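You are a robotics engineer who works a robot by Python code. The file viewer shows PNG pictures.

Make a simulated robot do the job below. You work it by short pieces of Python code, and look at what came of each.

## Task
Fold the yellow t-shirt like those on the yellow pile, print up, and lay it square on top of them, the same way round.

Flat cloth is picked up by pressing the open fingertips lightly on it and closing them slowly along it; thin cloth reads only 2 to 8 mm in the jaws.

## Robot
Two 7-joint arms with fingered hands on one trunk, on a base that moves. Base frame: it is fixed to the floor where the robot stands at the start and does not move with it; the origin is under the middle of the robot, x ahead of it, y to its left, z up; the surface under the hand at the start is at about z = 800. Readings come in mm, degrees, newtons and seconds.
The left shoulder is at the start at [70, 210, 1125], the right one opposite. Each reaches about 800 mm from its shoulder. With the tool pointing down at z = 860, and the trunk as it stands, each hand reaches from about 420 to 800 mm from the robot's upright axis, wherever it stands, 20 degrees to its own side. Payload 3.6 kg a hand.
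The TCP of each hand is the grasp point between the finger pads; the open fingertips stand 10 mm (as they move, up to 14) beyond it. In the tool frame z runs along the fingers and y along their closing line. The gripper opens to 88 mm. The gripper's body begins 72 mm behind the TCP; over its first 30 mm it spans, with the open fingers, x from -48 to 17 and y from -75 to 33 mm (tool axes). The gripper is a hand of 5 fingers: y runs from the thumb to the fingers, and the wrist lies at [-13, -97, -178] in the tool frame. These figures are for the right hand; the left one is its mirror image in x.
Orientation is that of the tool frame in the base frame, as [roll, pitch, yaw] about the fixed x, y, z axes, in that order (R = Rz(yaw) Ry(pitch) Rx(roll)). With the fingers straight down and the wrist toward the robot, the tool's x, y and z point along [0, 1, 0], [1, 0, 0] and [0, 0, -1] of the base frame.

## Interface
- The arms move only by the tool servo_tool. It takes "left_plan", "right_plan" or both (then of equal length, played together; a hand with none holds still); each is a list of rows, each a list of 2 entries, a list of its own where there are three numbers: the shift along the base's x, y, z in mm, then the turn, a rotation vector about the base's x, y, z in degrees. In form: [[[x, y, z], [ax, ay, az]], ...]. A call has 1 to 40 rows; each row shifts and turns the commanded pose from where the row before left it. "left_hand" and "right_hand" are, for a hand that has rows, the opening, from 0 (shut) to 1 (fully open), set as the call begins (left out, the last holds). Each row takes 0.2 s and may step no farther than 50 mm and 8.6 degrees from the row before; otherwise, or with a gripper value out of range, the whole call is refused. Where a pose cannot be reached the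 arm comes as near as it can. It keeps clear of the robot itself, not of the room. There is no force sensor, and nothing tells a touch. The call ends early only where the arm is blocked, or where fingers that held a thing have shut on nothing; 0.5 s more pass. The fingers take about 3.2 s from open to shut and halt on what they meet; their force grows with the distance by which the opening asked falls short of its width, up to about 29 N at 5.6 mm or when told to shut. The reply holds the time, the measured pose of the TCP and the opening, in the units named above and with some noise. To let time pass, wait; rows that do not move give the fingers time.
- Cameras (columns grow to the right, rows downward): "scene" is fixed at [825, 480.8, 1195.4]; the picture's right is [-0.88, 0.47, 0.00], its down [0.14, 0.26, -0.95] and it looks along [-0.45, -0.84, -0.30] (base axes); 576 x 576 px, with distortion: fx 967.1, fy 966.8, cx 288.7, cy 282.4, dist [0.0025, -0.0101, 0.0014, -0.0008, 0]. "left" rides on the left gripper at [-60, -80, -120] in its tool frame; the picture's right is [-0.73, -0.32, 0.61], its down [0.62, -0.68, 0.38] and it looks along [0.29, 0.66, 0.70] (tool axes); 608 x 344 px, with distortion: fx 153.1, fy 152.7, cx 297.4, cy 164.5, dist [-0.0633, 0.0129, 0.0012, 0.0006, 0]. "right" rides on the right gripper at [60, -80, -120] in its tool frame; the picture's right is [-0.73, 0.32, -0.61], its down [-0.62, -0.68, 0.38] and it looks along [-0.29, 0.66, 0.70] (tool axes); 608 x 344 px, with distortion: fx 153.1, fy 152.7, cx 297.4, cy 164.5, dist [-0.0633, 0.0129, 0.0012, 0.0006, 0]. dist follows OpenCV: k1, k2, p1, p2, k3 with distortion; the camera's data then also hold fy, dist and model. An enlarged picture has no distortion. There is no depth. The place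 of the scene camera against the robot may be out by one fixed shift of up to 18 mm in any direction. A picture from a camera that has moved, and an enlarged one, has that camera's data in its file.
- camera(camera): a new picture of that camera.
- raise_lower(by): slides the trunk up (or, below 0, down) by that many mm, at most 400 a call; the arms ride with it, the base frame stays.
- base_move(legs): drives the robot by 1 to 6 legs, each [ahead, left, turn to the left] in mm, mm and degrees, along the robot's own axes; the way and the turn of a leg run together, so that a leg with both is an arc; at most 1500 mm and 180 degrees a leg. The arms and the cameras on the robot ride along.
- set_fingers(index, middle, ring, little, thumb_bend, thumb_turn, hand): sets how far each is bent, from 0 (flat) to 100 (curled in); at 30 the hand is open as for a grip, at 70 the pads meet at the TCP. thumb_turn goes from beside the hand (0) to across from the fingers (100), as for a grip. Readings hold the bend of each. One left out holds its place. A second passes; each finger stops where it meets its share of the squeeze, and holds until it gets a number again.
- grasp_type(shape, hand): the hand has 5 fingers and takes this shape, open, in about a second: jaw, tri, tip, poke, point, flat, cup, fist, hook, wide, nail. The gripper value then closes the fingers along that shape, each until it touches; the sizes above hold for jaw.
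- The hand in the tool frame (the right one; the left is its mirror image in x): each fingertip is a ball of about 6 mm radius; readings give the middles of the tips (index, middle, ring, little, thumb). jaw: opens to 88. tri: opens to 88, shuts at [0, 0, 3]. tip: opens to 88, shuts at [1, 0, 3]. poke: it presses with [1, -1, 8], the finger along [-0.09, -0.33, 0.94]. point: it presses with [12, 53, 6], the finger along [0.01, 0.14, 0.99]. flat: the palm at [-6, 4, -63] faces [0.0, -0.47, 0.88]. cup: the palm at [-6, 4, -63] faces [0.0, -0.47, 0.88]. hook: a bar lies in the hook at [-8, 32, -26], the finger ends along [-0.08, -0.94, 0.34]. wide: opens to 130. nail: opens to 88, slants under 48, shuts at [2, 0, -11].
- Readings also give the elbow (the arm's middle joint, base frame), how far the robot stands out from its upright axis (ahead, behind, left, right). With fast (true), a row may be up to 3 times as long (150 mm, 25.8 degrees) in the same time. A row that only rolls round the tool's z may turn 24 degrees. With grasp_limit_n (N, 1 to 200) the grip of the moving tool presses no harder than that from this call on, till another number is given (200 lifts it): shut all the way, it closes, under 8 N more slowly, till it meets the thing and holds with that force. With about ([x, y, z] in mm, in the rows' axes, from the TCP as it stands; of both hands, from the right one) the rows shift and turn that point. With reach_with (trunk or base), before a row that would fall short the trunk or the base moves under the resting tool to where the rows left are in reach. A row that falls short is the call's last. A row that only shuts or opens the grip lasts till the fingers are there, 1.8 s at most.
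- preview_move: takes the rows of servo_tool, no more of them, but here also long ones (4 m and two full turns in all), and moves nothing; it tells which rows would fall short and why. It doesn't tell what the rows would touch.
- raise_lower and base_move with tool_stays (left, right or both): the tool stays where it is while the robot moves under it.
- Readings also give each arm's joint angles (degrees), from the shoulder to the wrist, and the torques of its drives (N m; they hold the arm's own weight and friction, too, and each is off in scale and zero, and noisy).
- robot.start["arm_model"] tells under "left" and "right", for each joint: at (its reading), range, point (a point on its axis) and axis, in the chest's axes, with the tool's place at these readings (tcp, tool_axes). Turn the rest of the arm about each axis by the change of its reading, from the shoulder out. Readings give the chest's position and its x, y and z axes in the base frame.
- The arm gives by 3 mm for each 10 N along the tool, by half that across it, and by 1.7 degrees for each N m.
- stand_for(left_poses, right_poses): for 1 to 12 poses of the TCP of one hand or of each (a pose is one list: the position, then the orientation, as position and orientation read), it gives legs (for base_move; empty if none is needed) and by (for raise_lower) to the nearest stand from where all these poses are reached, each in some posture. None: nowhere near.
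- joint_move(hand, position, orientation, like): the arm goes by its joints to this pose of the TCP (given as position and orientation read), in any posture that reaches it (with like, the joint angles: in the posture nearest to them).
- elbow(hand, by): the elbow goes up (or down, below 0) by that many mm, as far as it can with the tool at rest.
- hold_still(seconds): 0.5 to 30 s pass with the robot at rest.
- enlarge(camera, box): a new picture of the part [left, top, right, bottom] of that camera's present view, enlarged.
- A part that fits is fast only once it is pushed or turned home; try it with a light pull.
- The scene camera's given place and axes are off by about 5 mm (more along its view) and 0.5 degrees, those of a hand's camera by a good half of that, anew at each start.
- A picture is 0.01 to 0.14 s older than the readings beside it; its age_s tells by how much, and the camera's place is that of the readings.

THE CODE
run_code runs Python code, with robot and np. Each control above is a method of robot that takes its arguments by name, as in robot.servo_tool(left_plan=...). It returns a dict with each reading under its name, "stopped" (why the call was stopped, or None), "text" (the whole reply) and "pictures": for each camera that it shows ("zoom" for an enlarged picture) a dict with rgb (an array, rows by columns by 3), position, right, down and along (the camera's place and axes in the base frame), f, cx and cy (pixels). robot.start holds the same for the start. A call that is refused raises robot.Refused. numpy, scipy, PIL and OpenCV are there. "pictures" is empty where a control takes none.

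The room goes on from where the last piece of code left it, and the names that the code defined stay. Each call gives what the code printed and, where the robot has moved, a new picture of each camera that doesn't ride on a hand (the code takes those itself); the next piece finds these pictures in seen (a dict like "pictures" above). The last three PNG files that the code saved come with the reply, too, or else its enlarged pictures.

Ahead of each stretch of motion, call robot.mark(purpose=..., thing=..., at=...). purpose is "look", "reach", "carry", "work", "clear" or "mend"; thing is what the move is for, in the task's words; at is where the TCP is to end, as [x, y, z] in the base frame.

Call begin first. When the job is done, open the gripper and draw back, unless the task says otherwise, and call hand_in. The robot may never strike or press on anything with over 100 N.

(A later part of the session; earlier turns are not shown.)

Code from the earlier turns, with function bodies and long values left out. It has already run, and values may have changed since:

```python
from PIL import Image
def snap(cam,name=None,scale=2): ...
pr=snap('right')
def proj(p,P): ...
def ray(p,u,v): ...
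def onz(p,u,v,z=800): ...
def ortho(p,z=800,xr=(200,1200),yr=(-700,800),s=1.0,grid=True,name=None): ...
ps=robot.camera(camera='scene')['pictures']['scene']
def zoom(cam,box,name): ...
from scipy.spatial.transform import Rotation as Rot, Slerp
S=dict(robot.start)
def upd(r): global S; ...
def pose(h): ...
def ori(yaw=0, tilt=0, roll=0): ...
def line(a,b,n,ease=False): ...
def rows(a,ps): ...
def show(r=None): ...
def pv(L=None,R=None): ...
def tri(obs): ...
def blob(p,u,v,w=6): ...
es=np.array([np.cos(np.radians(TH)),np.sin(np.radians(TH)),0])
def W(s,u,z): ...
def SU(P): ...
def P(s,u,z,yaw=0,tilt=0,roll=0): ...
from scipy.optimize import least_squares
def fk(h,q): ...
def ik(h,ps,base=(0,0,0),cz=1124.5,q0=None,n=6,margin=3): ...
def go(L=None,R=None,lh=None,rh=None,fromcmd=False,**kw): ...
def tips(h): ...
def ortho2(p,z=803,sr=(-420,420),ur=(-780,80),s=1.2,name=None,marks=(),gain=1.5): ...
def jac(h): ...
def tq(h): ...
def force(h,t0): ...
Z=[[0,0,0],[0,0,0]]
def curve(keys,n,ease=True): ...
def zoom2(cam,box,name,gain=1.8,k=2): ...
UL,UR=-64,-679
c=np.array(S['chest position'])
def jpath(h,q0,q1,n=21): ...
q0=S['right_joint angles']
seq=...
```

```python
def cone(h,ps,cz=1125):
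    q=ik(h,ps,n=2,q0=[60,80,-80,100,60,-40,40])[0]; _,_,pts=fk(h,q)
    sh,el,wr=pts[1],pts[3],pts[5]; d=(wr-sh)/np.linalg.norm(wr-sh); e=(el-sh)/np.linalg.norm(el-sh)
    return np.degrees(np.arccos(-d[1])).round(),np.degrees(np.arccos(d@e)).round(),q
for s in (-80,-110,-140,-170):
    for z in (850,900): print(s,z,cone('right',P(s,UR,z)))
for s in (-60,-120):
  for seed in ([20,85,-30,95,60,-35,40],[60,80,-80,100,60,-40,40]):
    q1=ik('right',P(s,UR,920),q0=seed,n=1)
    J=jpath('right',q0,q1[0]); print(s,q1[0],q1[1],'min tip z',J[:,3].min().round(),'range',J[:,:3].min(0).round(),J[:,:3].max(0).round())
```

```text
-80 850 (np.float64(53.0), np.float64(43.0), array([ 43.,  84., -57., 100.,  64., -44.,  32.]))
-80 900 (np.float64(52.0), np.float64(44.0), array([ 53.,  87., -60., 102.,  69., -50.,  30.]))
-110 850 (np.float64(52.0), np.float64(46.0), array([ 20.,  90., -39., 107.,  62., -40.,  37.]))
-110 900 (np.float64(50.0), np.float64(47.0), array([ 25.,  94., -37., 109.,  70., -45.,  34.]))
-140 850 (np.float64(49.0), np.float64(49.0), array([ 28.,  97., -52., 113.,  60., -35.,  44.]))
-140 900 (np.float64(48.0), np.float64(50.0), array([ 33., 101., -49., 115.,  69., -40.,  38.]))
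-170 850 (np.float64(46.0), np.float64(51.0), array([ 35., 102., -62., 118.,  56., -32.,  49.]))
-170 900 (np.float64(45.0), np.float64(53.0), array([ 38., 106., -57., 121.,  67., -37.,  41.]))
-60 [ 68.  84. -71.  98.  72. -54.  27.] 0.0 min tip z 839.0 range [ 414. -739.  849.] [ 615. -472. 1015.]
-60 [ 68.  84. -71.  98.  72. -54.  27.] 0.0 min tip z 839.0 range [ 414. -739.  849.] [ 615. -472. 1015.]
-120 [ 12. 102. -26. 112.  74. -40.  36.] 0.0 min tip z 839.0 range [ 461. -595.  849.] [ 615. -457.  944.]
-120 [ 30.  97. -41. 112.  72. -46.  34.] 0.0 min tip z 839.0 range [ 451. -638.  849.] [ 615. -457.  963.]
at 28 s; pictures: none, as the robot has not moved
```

```python
robot.mark(purpose='mend',thing='right arm posture for the far fold',at=W(-145,UR,865).round().tolist())
r=go(R=line(pose('right'),P(-145,UR,865),5,True))
r=upd(robot.elbow(hand='right',by=float(1135-S['right_elbow'][2]))); show()
seq=[(-100,865,0),(-50,860,0),(0,855,0),(40,840,0),(40,808,0),(12,808,0),(5,830,0),(-40,880,0),(-100,930,0),(-170,1000,0),(-200,1025,0),(-228,1050,0),(-170,995,-4),(-100,930,-8),(-50,880,-14),(-20,850,-18),(18,822,-20),(30,830,-20),(25,900,-10)]
r=pv(R=[P(s,UR,z,0,t) for s,z,t in seq])
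```

```text
t 29.9 stopped None base [-0.4, 0.2, -0.3] chest [3.2, -1.2, 1125.3]
left [693.2, 130.0, 843.9] [179.9, 0.3, 82.8] open 52.8 elbow [361.0, 311.0, 1105.0] q [87.6, 24.2, -106.8, 64.0, 68.6, -43.5, 47.2]
right [432.2, -458.3, 865.1] [179.9, 0.0, 82.9] open 56.0 elbow [149.0, -469.0, 1273.0] q [-19.1, 124.9, -26.2, 115.4, 24.3, -11.5, 102.5]
t 32.1 stopped None base [-0.4, 0.2, -0.3] chest [3.0, -1.3, 1124.5]
left [693.2, 130.2, 843.8] [179.9, 0.3, 82.8] open 52.8 elbow [361.0, 311.0, 1104.0] q [87.7, 24.3, -106.8, 64.0, 68.7, -43.5, 47.1]
right [432.5, -458.4, 864.7] [180.0, 0.0, 82.9] open 56.0 elbow [62.0, -518.0, 1141.0] q [53.2, 98.2, -72.4, 115.3, 61.7, -39.1, 40.5]
every row is in reach
right fingertips at the last pose, as now bent (base frame): [[634.0, -476.0, 891.0], [633.0, -490.0, 892.0], [632.0, -504.0, 893.0], [633.0, -518.0, 904.0], [568.0, -473.0, 903.0]]
at 32 s; pictures: scene
```

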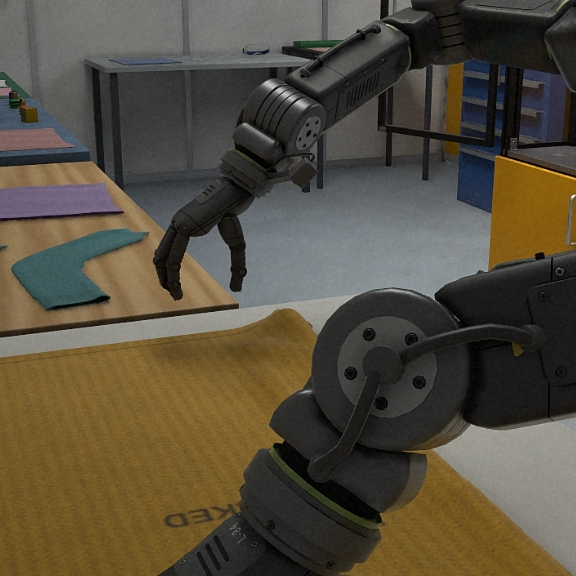

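```python
robot.mark(purpose='reach',thing='yellow t-shirt, far fold line',at=W(40,UL,811).round().tolist())
Rk=[(-120,864),(-80,861),(-35,856),(5,848),(30,838),(39,826),(39,817),(39,811),(39,808)]
Lk=[844,844,843,841,835,826,817,811,808]
r=go([P(41,UL,z) for z in Lk],[P(s,UR,z) for s,z in Rk])
for h in('left','right'): print(tq(h),[SU(t) for t in tips(h)],S[h+'_bend'])
```

```text
t 34.5 stopped None base [-0.4, 0.2, -0.3] chest [2.1, -0.8, 1125.2]
left [693.4, 129.5, 810.9] [180.0, -0.2, 82.8] open 52.8 elbow [362.0, 301.0, 1085.0] q [83.8, 22.2, -106.9, 60.1, 66.4, -41.0, 47.4]
right [615.4, -479.4, 810.9] [179.7, -0.1, 82.9] open 56.0 elbow [229.0, -463.0, 1050.0] q [61.4, 60.3, -70.4, 64.3, 71.4, -42.4, 14.0]
[11.98 -1.75  3.65  2.14  0.2   0.23 -0.08] [array([ 74.5, -69. , 807.9]), array([ 74.2, -55.3, 808. ]), array([ 75.4, -41.3, 810.7]), array([ 75.4, -28.5, 820.5]), array([  7.1, -64.4, 808.5])] [46.0, 46.0, 45.0, 46.0, 46.0, 99.0]
[ 1.207e+01  4.020e+00  2.090e+00 -2.300e-01  1.000e-02 -1.800e-01
 -3.000e-02] [array([  72.9, -673.4,  807.2]), array([  72.2, -687.5,  808.1]), array([  73.4, -700.8,  810.2]), array([  72.8, -714.4,  820.1]), array([   5.7, -678.7,  807.7])] [45.0, 46.0, 45.0, 46.0, 44.0, 99.0]
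at 35 s; pictures: scene
```

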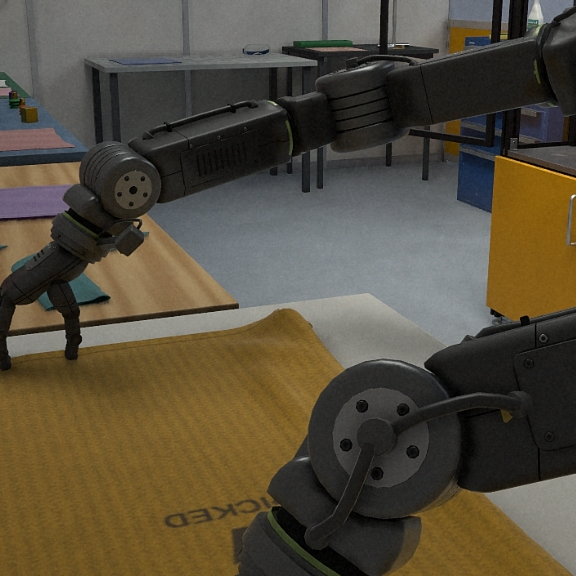

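```python
st=[[float(x) for x in -2.6*es],[0,0,0]]
pl_=[st]*10+[Z]
r=upd(robot.servo_tool(left_plan=pl_,right_plan=pl_,left_hand=0,right_hand=0)); show()
for h in('left','right'): print(tq(h),[SU(t) for t in tips(h)],S[h+'_bend'])
a=zoom2('left',[250,130,400,260],'z2.png',1.5,1.5);a=zoom2('right',[210,130,360,260],'z3.png',1.5,1.5)
```

```text
t 37.7 stopped None base [-0.4, 0.2, -0.3] chest [1.6, -0.4, 1125.1]
left [667.2, 133.7, 811.9] [180.0, -0.2, 82.9] open 0.0 elbow [353.0, 326.0, 1091.0] q [84.8, 27.3, -107.5, 70.7, 60.4, -43.2, 54.9]
right [589.6, -475.9, 811.5] [179.7, -0.1, 82.9] open 0.0 elbow [205.0, -479.0, 1056.0] q [59.0, 65.7, -70.4, 73.2, 68.7, -41.9, 19.7]
[11.53 -1.07  3.3   2.85  0.23  0.09 -0.1 ] [array([ 17.7, -69.4, 807.5]), array([ 17.5, -56.1, 807.6]), array([ 13.7, -40. , 811.4]), array([ 47.4, -27.3, 822.7]), array([  1.8, -64.8, 808.7])] [70.0, 71.0, 72.0, 47.0, 66.0, 100.0]
[ 9.28  5.16  2.17 -1.07 -0.17 -0.14 -0.06] [array([  15.7, -673.4,  808.3]), array([  13.9, -688.7,  807.1]), array([  11.6, -701.1,  810.2]), array([  46.5, -713.6,  821.3]), array([ 1.000e-01, -6.779e+02,  8.103e+02])] [70.0, 71.0, 72.0, 47.0, 64.0, 100.0]
at 38 s; pictures: scene, z2.png, z3.png
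```

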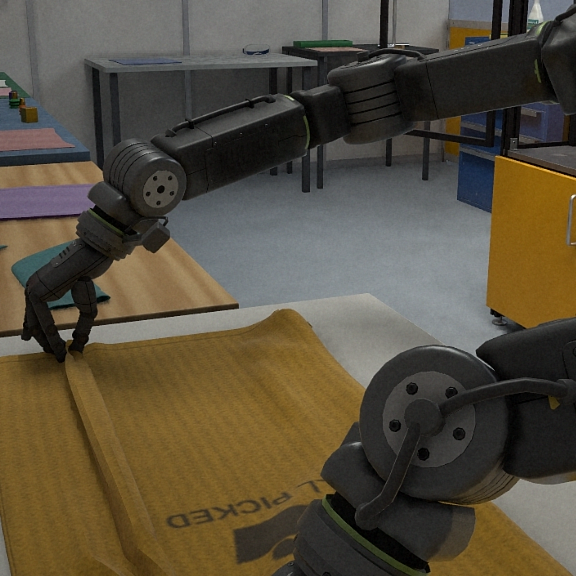

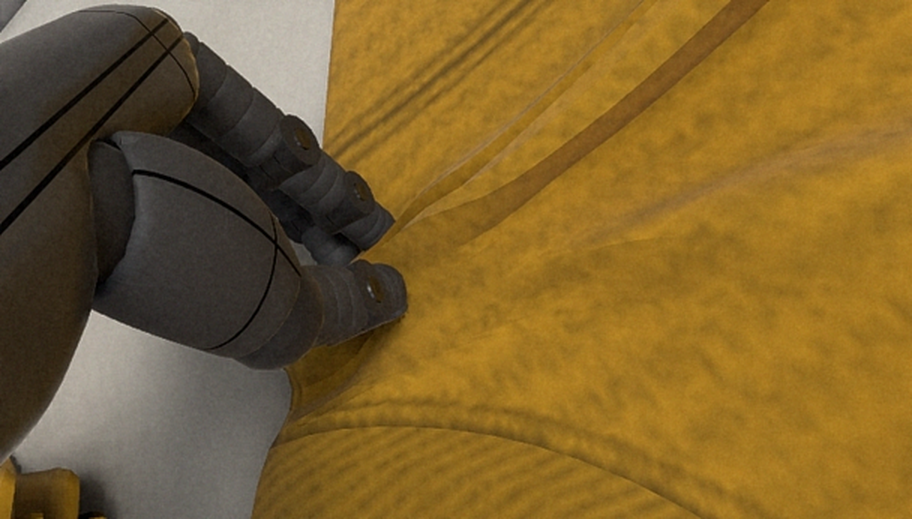

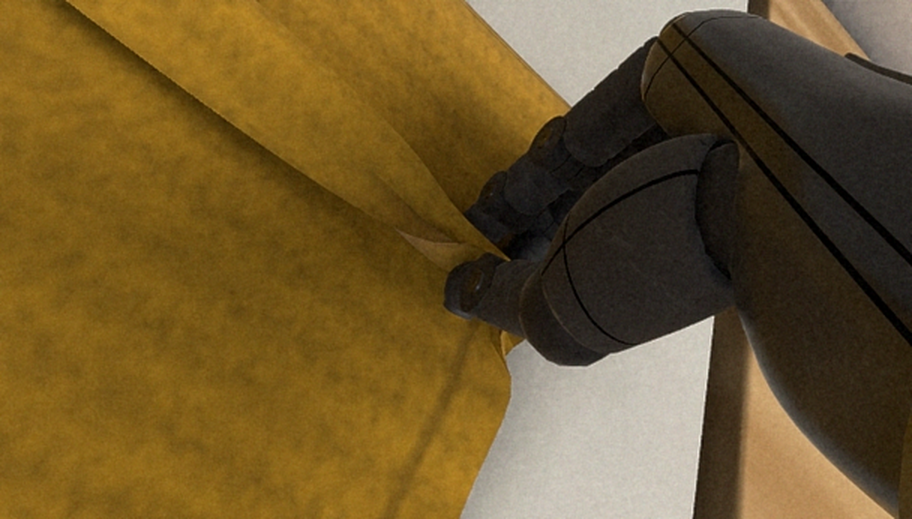

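```python
robot.mark(purpose='work',thing='yellow t-shirt, fold far side under',at=W(18,UL,820).round().tolist())
path=[(14,816),(9,828),(-3,846),(-20,866),(-40,888)]
r=go([P(s+1,UL+min(2,i),z+3.7) for i,(s,z) in enumerate(path)],[P(s-1,UR-min(2,i),z+3.5) for i,(s,z) in enumerate(path)])
a=snap('left');b=snap('right')
```

```text
t 40.4 stopped None base [-0.4, 0.2, -0.3] chest [3.2, -1.1, 1124.7]
left [613.2, 140.7, 889.0] [180.0, 0.1, 82.9] open 0.0 elbow [327.0, 379.0, 1138.0] q [94.9, 38.5, -107.0, 93.8, 59.6, -53.6, 62.2]
right [535.7, -472.9, 888.2] [179.9, -0.1, 82.9] open 0.0 elbow [146.0, -508.0, 1097.0] q [61.5, 80.0, -67.4, 93.4, 69.5, -50.2, 26.0]
at 40 s; pictures: scene, left.png, right.png
```

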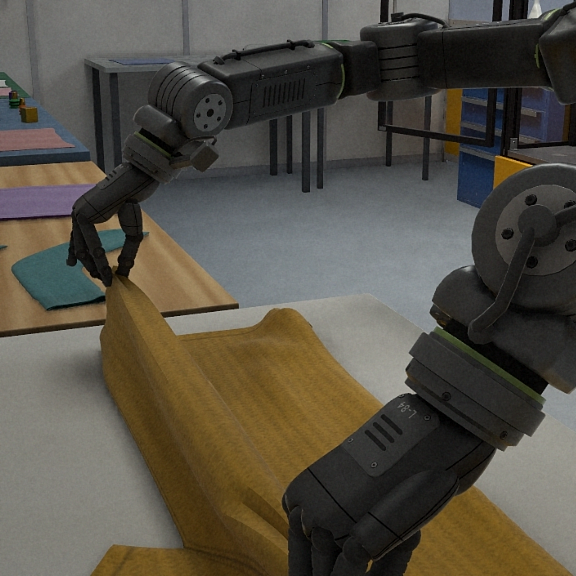

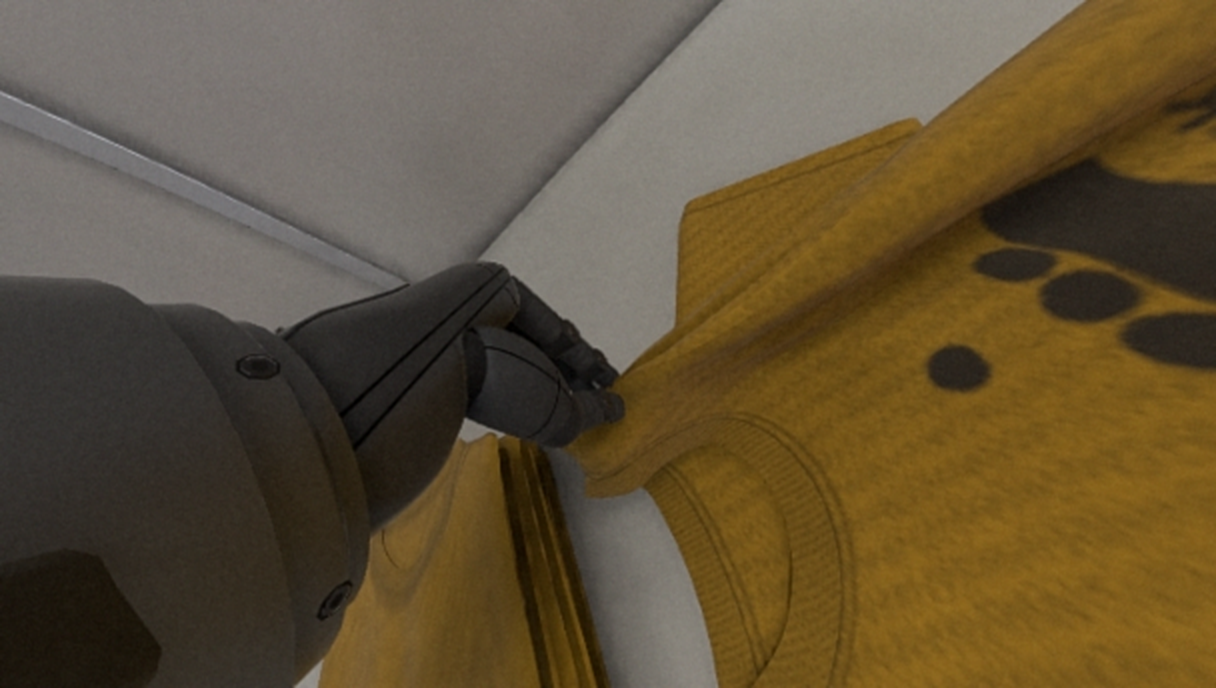

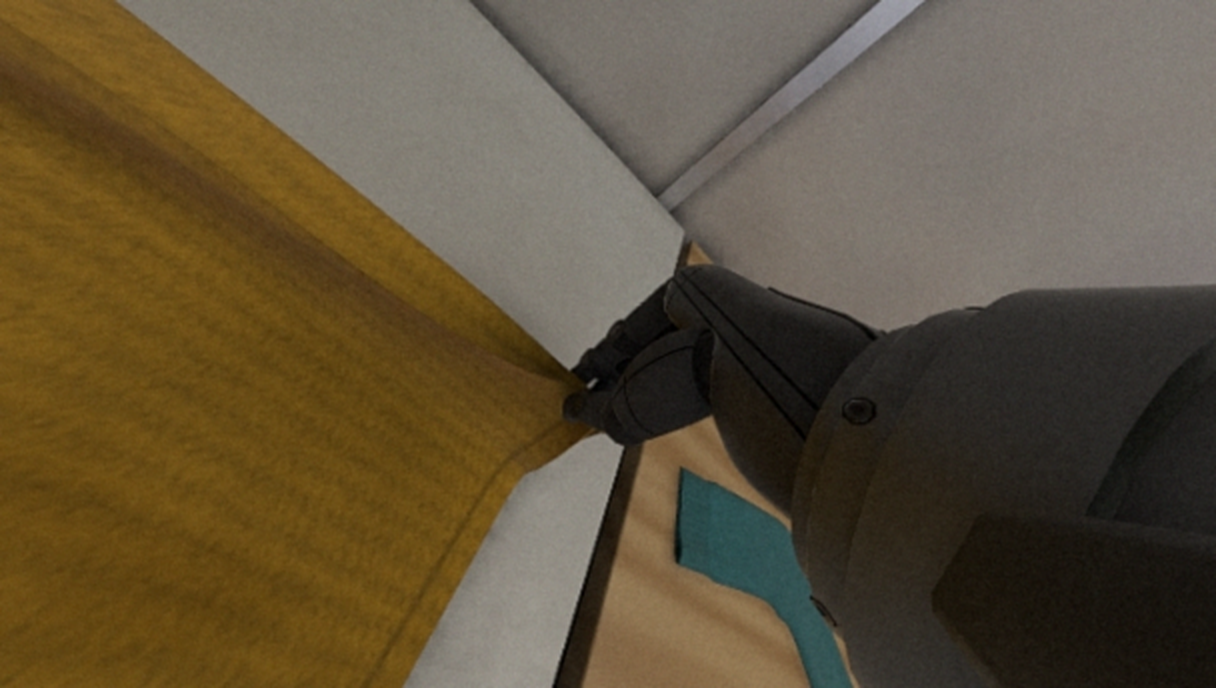

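```python
UL2,UR2=UL+3,UR-3
L=line(pose('left'),P(-203,UL2,1056),11,True);R=line(pose('right'),P(-205,UR2,1050),11,True)
r=pv(L,R)
if r.get('every row is in reach') is not None or 'every row is in reach' in r['text']:
    r=go(L,R)
    a=snap('left');b=snap('right')
```

```text
every row is in reach
left fingertips at the last pose, as now bent (base frame): [[455.0, 158.0, 1052.0], [456.0, 172.0, 1052.0], [454.0, 186.0, 1056.0], [490.0, 195.0, 1066.0], [442.0, 163.0, 1054.0]]
right fingertips at the last pose, as now bent (base frame): [[376.0, -448.0, 1047.0], [373.0, -462.0, 1046.0], [369.0, -475.0, 1049.0], [401.0, -492.0, 1060.0], [361.0, -451.0, 1047.0]]
t 43.2 stopped None base [-0.4, 0.2, -0.3] chest [2.0, -0.8, 1124.9]
left [451.9, 163.0, 1056.0] [180.0, 0.2, 82.9] open 0.0 elbow [225.0, 451.0, 1238.0] q [129.1, 56.5, -110.5, 129.9, 80.0, -70.7, 68.7]
right [373.3, -452.9, 1050.1] [-179.7, 0.4, 82.8] open 0.0 elbow [-4.0, -507.0, 1160.0] q [75.4, 109.9, -57.9, 123.9, 88.9, -68.8, 25.4]
at 44 s; pictures: scene, left.png, right.png
```

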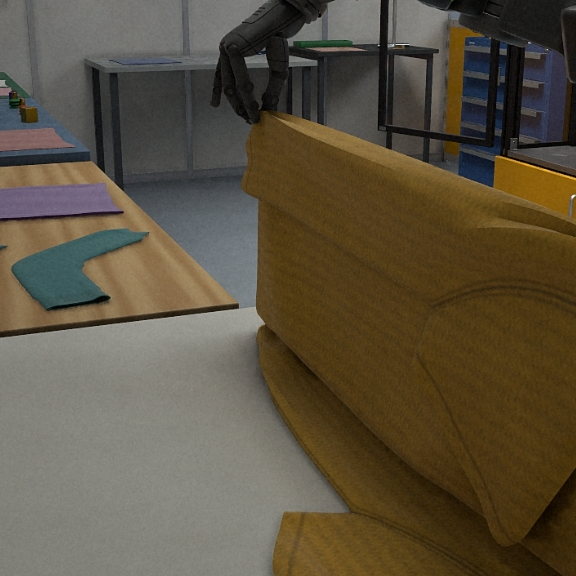

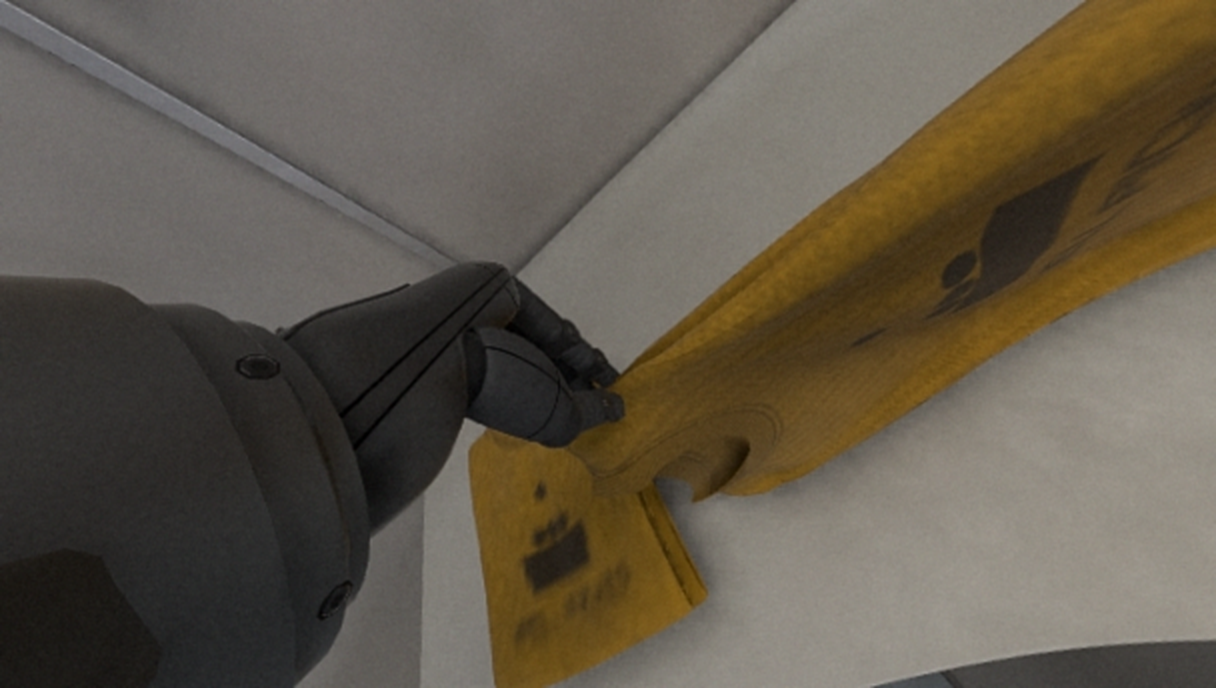

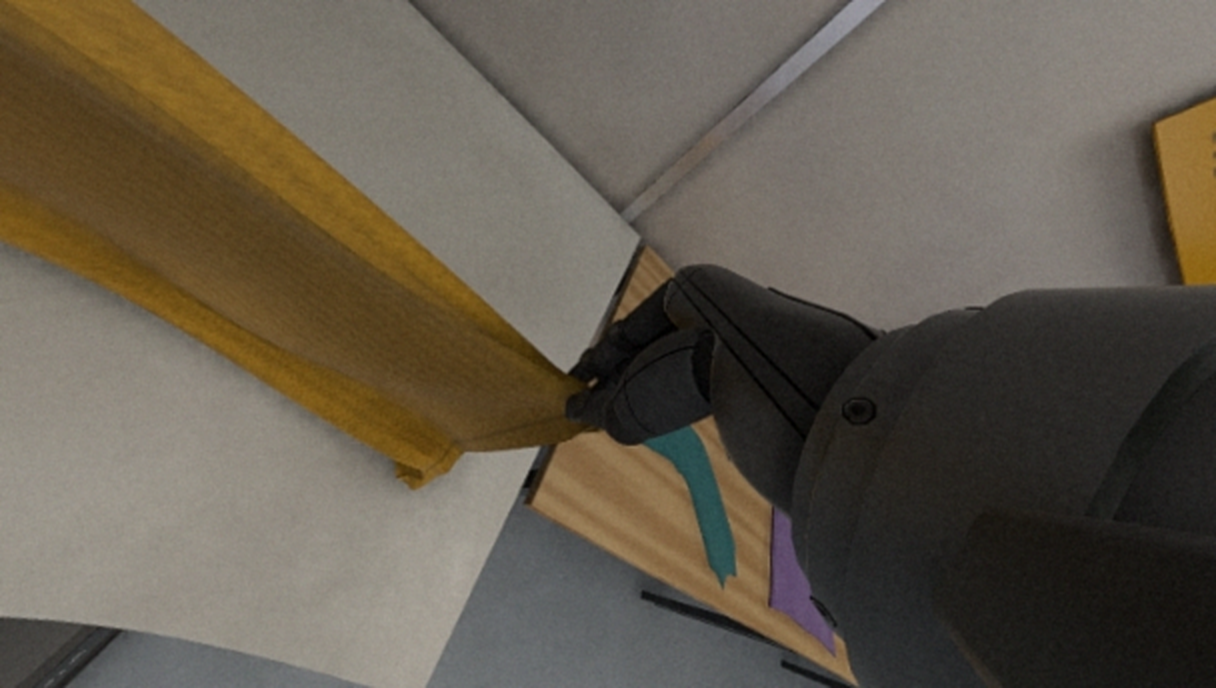

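```python
ps3=robot.camera(camera='scene')['pictures']['scene']
z=zoom2('scene',[220,290,340,410],'z1.png',1.8,1.3)
z=zoom2('right',[175,205,255,255],'z2.png',1.8,1.5)
i1=ortho2(a,z=805,sr=(-330,0),ur=(-400,80),s=1.3);i2=ortho2(b,z=805,sr=(-330,0),ur=(-780,-330),s=1.3)
Image.fromarray(np.hstack([i1,i2])).save('o.png')
off=np.array([20,22,0])
for uv in [(258,335),(290,430),(350,511),(284,513)]: print(uv,SU(onz(ps3,*uv,803)+off))
```

```text
(258, 335) [-197.3 -669.4  803. ]
(290, 430) [-143.  -424.9  803. ]
(350, 511) [-135.8 -276.6  803. ]
(284, 513) [ -87.  -292.2  803. ]
at 45 s; pictures: z1.png, z2.png, o.png
```

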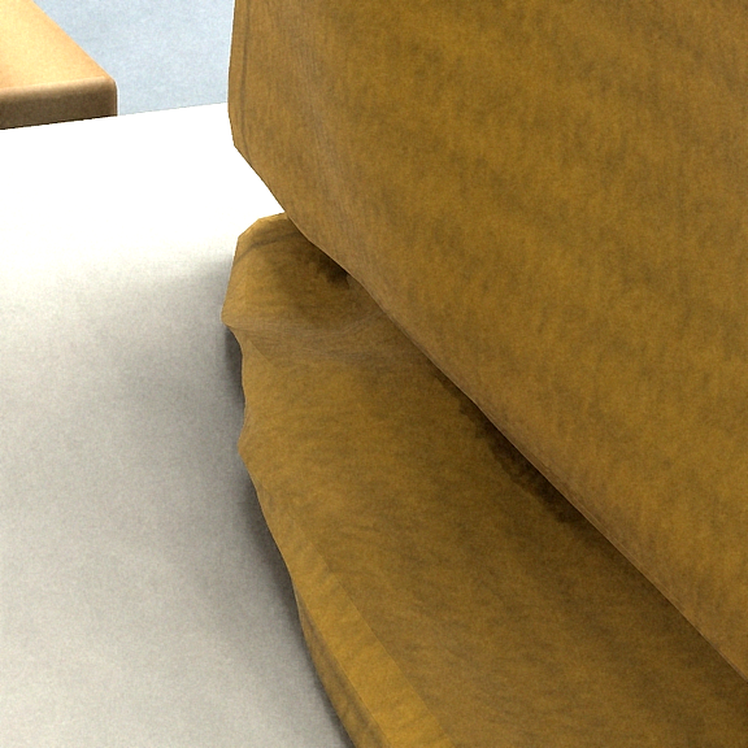

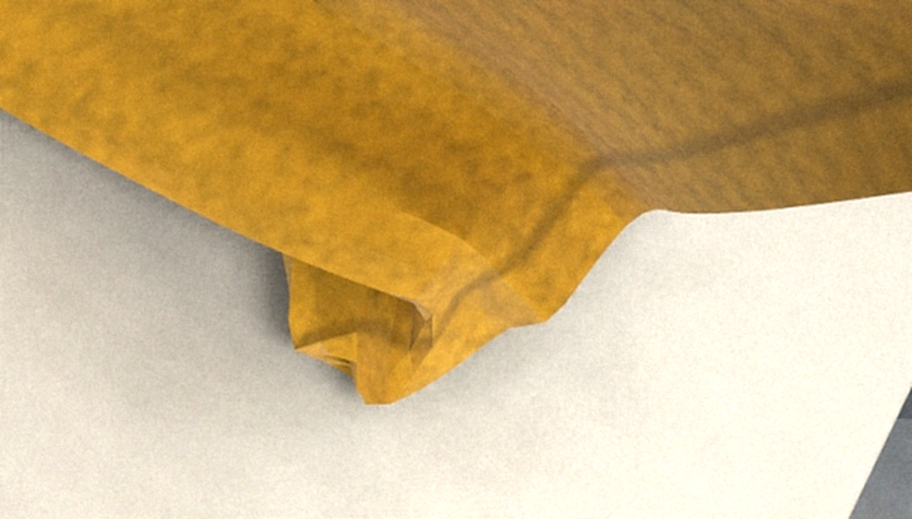

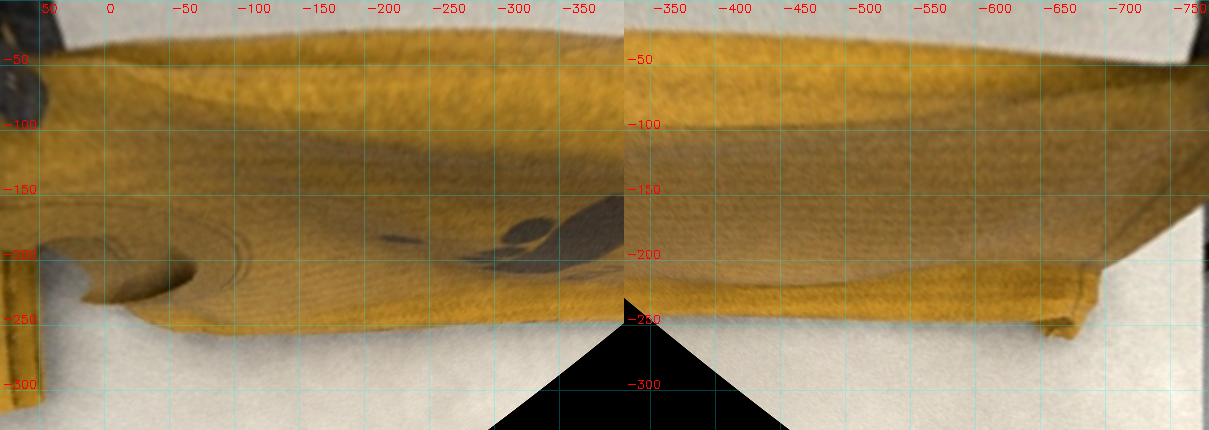

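```python
L=line(pose('left'),P(-178,UL2,1085),7,True);R=line(pose('right'),P(-125,UR2+7,1172),7,True)
print(np.linalg.norm(L[-1][0]-R[-1][0]),np.linalg.norm(pose('left')[0]-pose('right')[0]))
r=pv(L,R)
if 'every row is in reach' in r['text']:
    robot.mark(purpose='mend',thing='yellow t-shirt, doubled hem corner',at=R[-1][0].round().tolist())
    r=go(L,R)
    a=snap('left');b=snap('right')
    z=zoom2('scene',[130,230,330,430],'z1.png',1.8,1.3)
```

```text
622.3937660356182 620.923167549738
every row is in reach
left fingertips at the last pose, as now bent (base frame): [[479.0, 155.0, 1081.0], [481.0, 169.0, 1081.0], [478.0, 183.0, 1085.0], [514.0, 192.0, 1095.0], [467.0, 160.0, 1083.0]]
right fingertips at the last pose, as now bent (base frame): [[456.0, -450.0, 1169.0], [454.0, -466.0, 1167.0], [448.0, -478.0, 1171.0], [481.0, -495.0, 1182.0], [442.0, -455.0, 1170.0]]
t 46.9 stopped None base [-0.4, 0.2, -0.3] chest [2.2, -0.9, 1125.4]
left [476.1, 159.9, 1085.5] [180.0, 0.2, 83.0] open 0.0 elbow [231.0, 438.0, 1256.0] q [131.7, 52.8, -110.7, 122.3, 85.0, -70.2, 63.9]
right [452.7, -455.5, 1171.9] [179.9, -0.2, 83.3] open 0.0 elbow [76.0, -488.0, 1259.0] q [10.0, 114.3, 10.2, 97.9, 105.9, -70.2, 19.1]
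at 48 s; pictures: scene, left.png, right.png, z1.png
```

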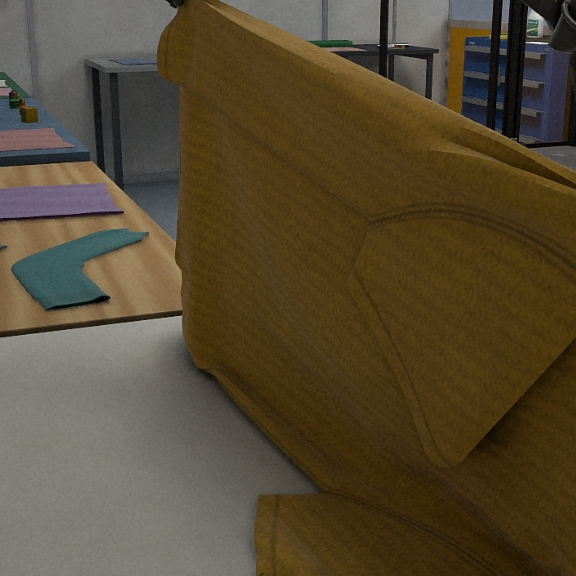

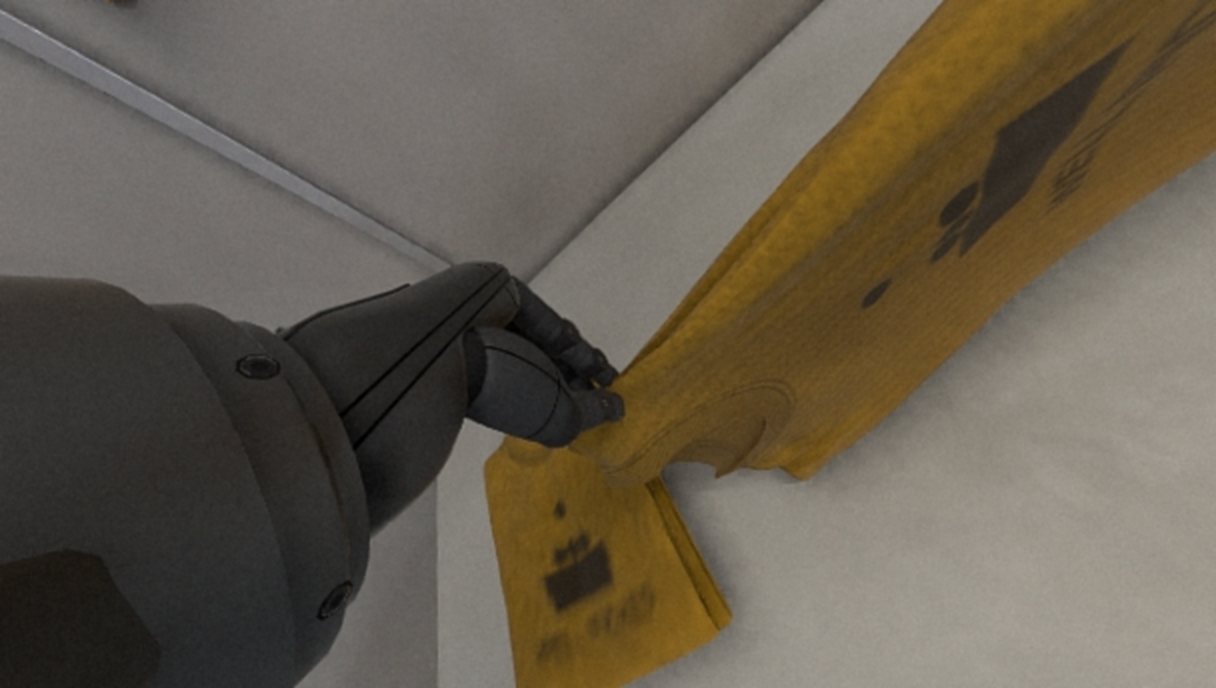

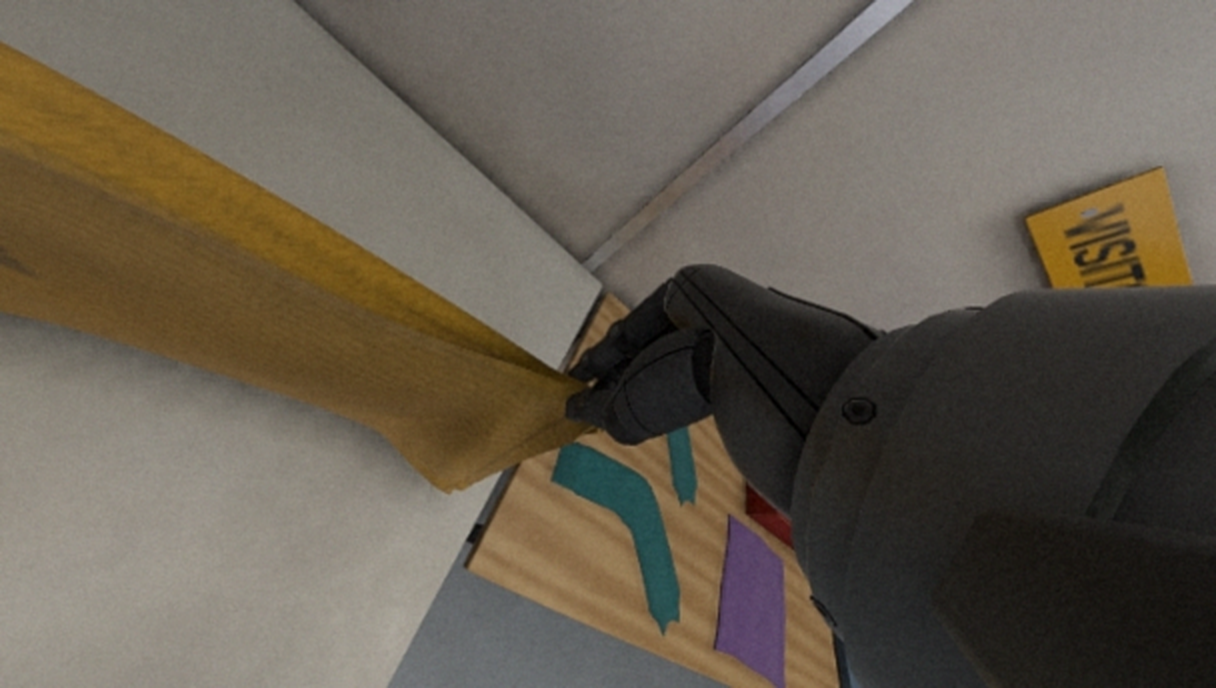

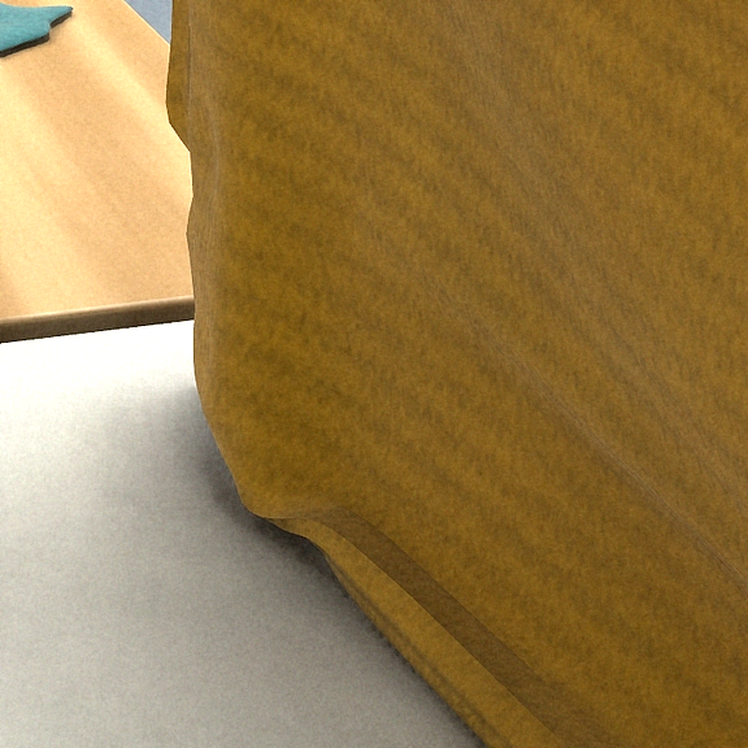

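```python
ps4=robot.camera(camera='scene')['pictures']['scene']
z=zoom2('right',[170,195,270,255],'z2.png',1.9,2)
for zz in (801,820,840,860): print(zz,SU(onz(b,225,245,zz)),SU(onz(b,192,217,zz)))
for uv in [(200,366),(215,376),(326,491),(259,495)]: print(uv,SU(onz(ps4,*uv,803)+off))
i1=ortho2(a,z=805,sr=(-330,0),ur=(-400,80),s=1.3);i2=ortho2(b,z=805,sr=(-330,0),ur=(-780,-330),s=1.3)
Image.fromarray(np.hstack([i1,i2])).save('o.png')
```

```text
801 [-149.4 -724.8  801. ] [-132.  -610.2  801. ]
820 [-151.6 -720.5  820. ] [-134.9 -610.4  820. ]
840 [-153.9 -716.1  840. ] [-137.8 -610.6  840. ]
860 [-156.1 -711.6  860. ] [-140.8 -610.8  860. ]
(200, 366) [-108.6 -602.5  803. ]
(215, 376) [-115.6 -570.6  803. ]
(326, 491) [-130.4 -311.5  803. ]
(259, 495) [ -78.  -324.8  803. ]
at 48 s; pictures: z2.png, o.png
```

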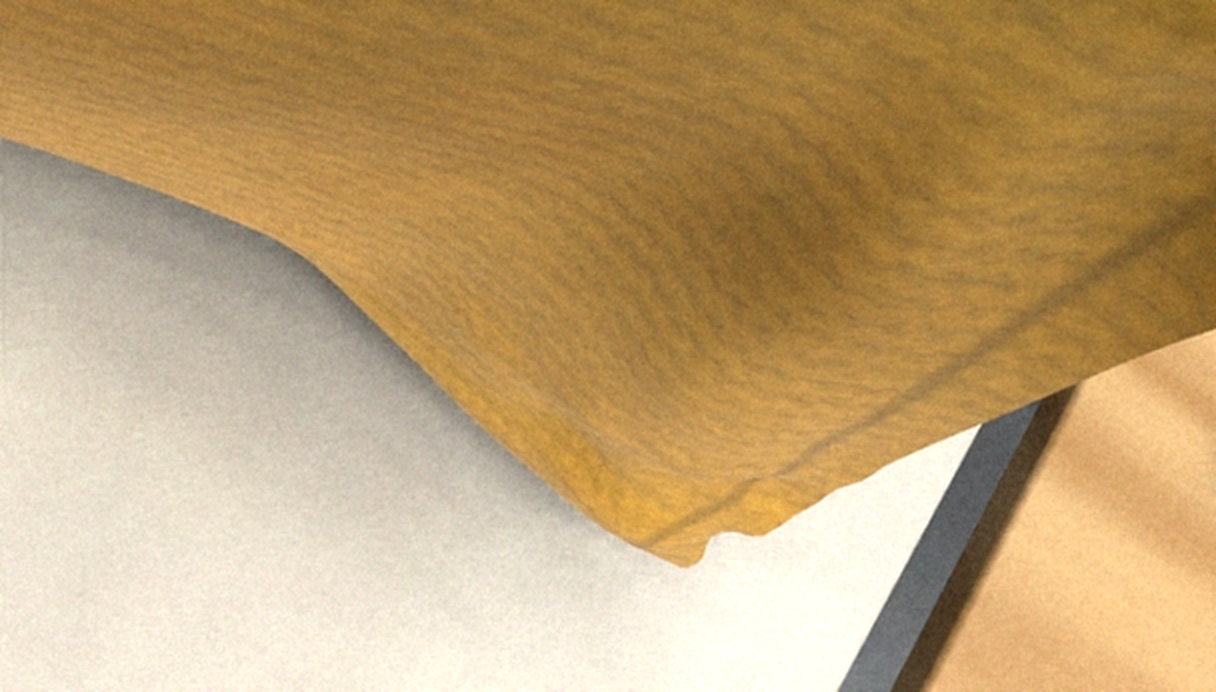

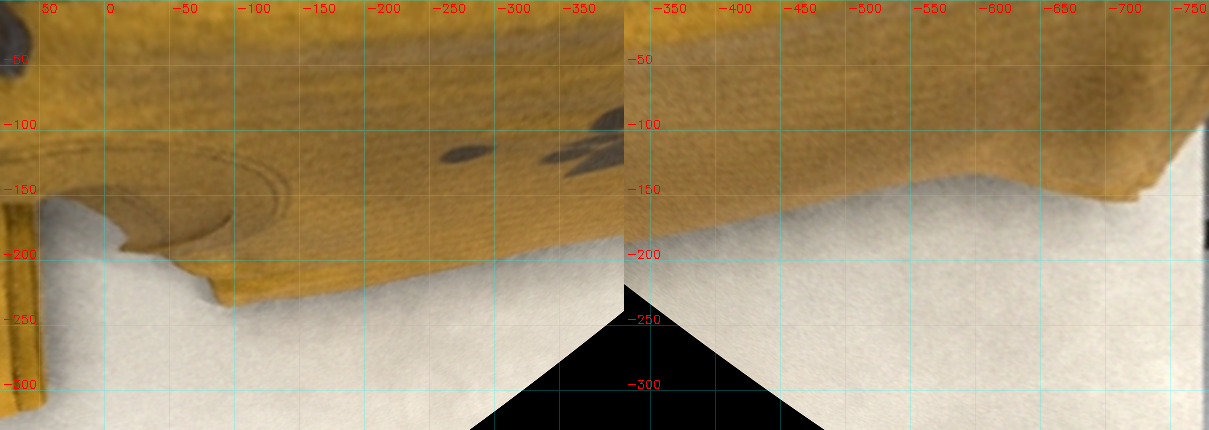

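```python
L=line(pose('left'),P(-198,UL2,1074),6,True);R=line(pose('right'),P(-205,UR2+3,1138),6,True)
r=pv(L,R)
if 'every row is in reach' in r['text']:
    robot.mark(purpose='mend',thing='yellow t-shirt, doubled hem corner',at=W(-240,UR2,1060).round().tolist())
    r=go(L,R)
    b=snap('right')
    z=zoom2('scene',[160,260,340,440],'z1.png',1.8,1.3)
    z=zoom2('right',[160,175,270,255],'z2.png',1.9,1.6)
```

```text
every row is in reach
left fingertips at the last pose, as now bent (base frame): [[459.0, 157.0, 1069.0], [461.0, 171.0, 1070.0], [459.0, 185.0, 1074.0], [494.0, 194.0, 1084.0], [447.0, 163.0, 1072.0]]
right fingertips at the last pose, as now bent (base frame): [[376.0, -444.0, 1135.0], [374.0, -460.0, 1133.0], [368.0, -473.0, 1137.0], [401.0, -490.0, 1148.0], [362.0, -450.0, 1136.0]]
t 50.2 stopped None base [-0.4, 0.2, -0.3] chest [1.9, -0.8, 1124.5]
left [456.6, 162.6, 1073.9] [179.9, -0.3, 82.9] open 0.0 elbow [224.0, 446.0, 1250.0] q [132.3, 55.1, -111.1, 127.4, 83.3, -71.0, 66.7]
right [373.5, -450.6, 1137.9] [-179.9, 0.0, 82.7] open 0.0 elbow [-8.0, -483.0, 1245.0] q [43.5, 119.5, -23.0, 115.5, 107.5, -66.4, 20.5]
at 51 s; pictures: scene, right.png, z1.png, z2.png
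```

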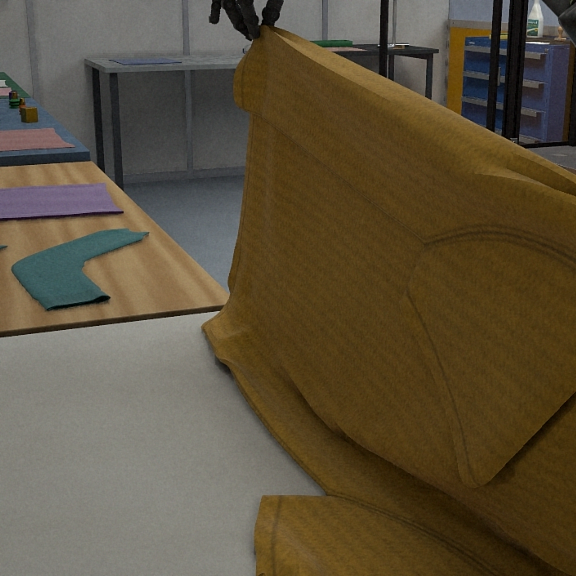

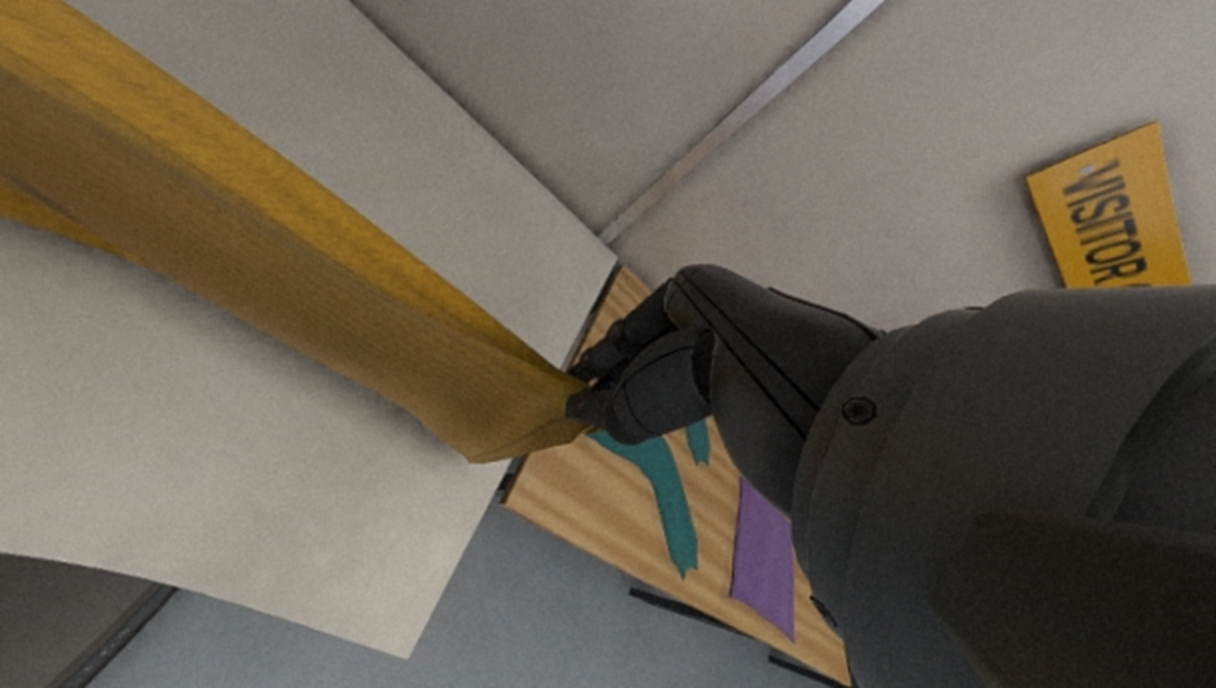

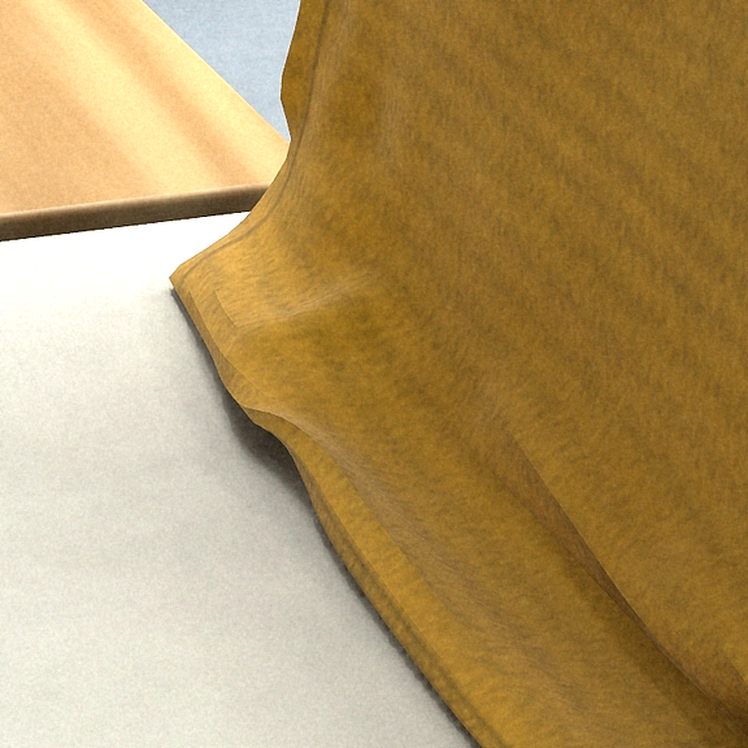

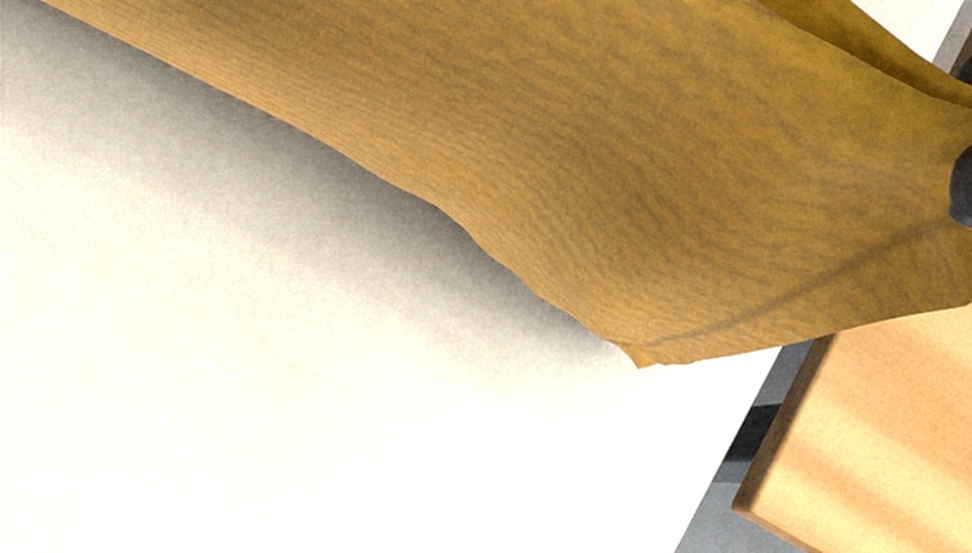

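```python
ps5=robot.camera(camera='scene')['pictures']['scene']
# correct the scene camera from points seen by the hand cameras at the start
obs=[((290,322),(328.5,-466,802)),((473,487),(375.5,-56,802)),((251,544),None)]
def cal(x):
    p=dict(ps); Rr=Rot.from_rotvec(x[3:],degrees=True)
    p['position']=np.array(ps['position'])+x[:3]
    for k in('right','down','along'): p[k]=Rr.apply(np.array(ps[k]))
    return p
pts=[((291,322),(328.5,-466,802)),((473,487),(375.5,-56,802)),((243,531),onz(pr,177,138,804)),((259,557),onz(pr,160,128,804))]
def res(x):
    p=cal(x); e=[]
    for uv,X in pts:
        u,v=proj(p,np.array(X,float)); e+=[u-uv[0],v-uv[1]]
    return np.r_[np.array(e,float)/1.5,x[:3]/10,x[3:]/0.5]
s_=least_squares(res,np.zeros(6)); print(s_.x.round(2),s_.fun.round(1)); SC=cal(s_.x)
for uv in [(201,327),(216,357),(236,383),(280,445),(326,495),(262,496)]: print(uv,SU(onz(SC,*uv,803)))
print('before',[SU(onz(SC,*uv,803)) for uv in [(290,430),(350,511),(284,513)]])
i2=ortho2(b,z=815,sr=(-330,0),ur=(-780,-330),s=1.3)
a=robot.camera(camera='left')['pictures']['left'];i1=ortho2(a,z=810,sr=(-330,0),ur=(-400,80),s=1.3)
Image.fromarray(np.hstack([i1,i2])).save('o.png')
```

```text
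[16.16 14.93 15.14  0.65 -0.42  0.14] [ 0.2  0.8  1.3 -0.1 -5.3  0.1  3.8 -0.5  1.6  1.5  1.5  1.3 -0.8  0.3]
(201, 327) [-141.8 -724.2  803. ]
(216, 357) [-131.7 -628.9  803. ]
(236, 383) [-130.8 -554.9  803. ]
(280, 445) [-126.  -411.9  803. ]
(326, 495) [-131.  -318.1  803. ]
(262, 496) [ -82.1 -335.1  803. ]
before [array([-144.9, -436.2,  803. ]), array([-139.2, -289.1,  803. ]), array([ -89.7, -304.9,  803. ])]
at 51 s; pictures: o.png
```

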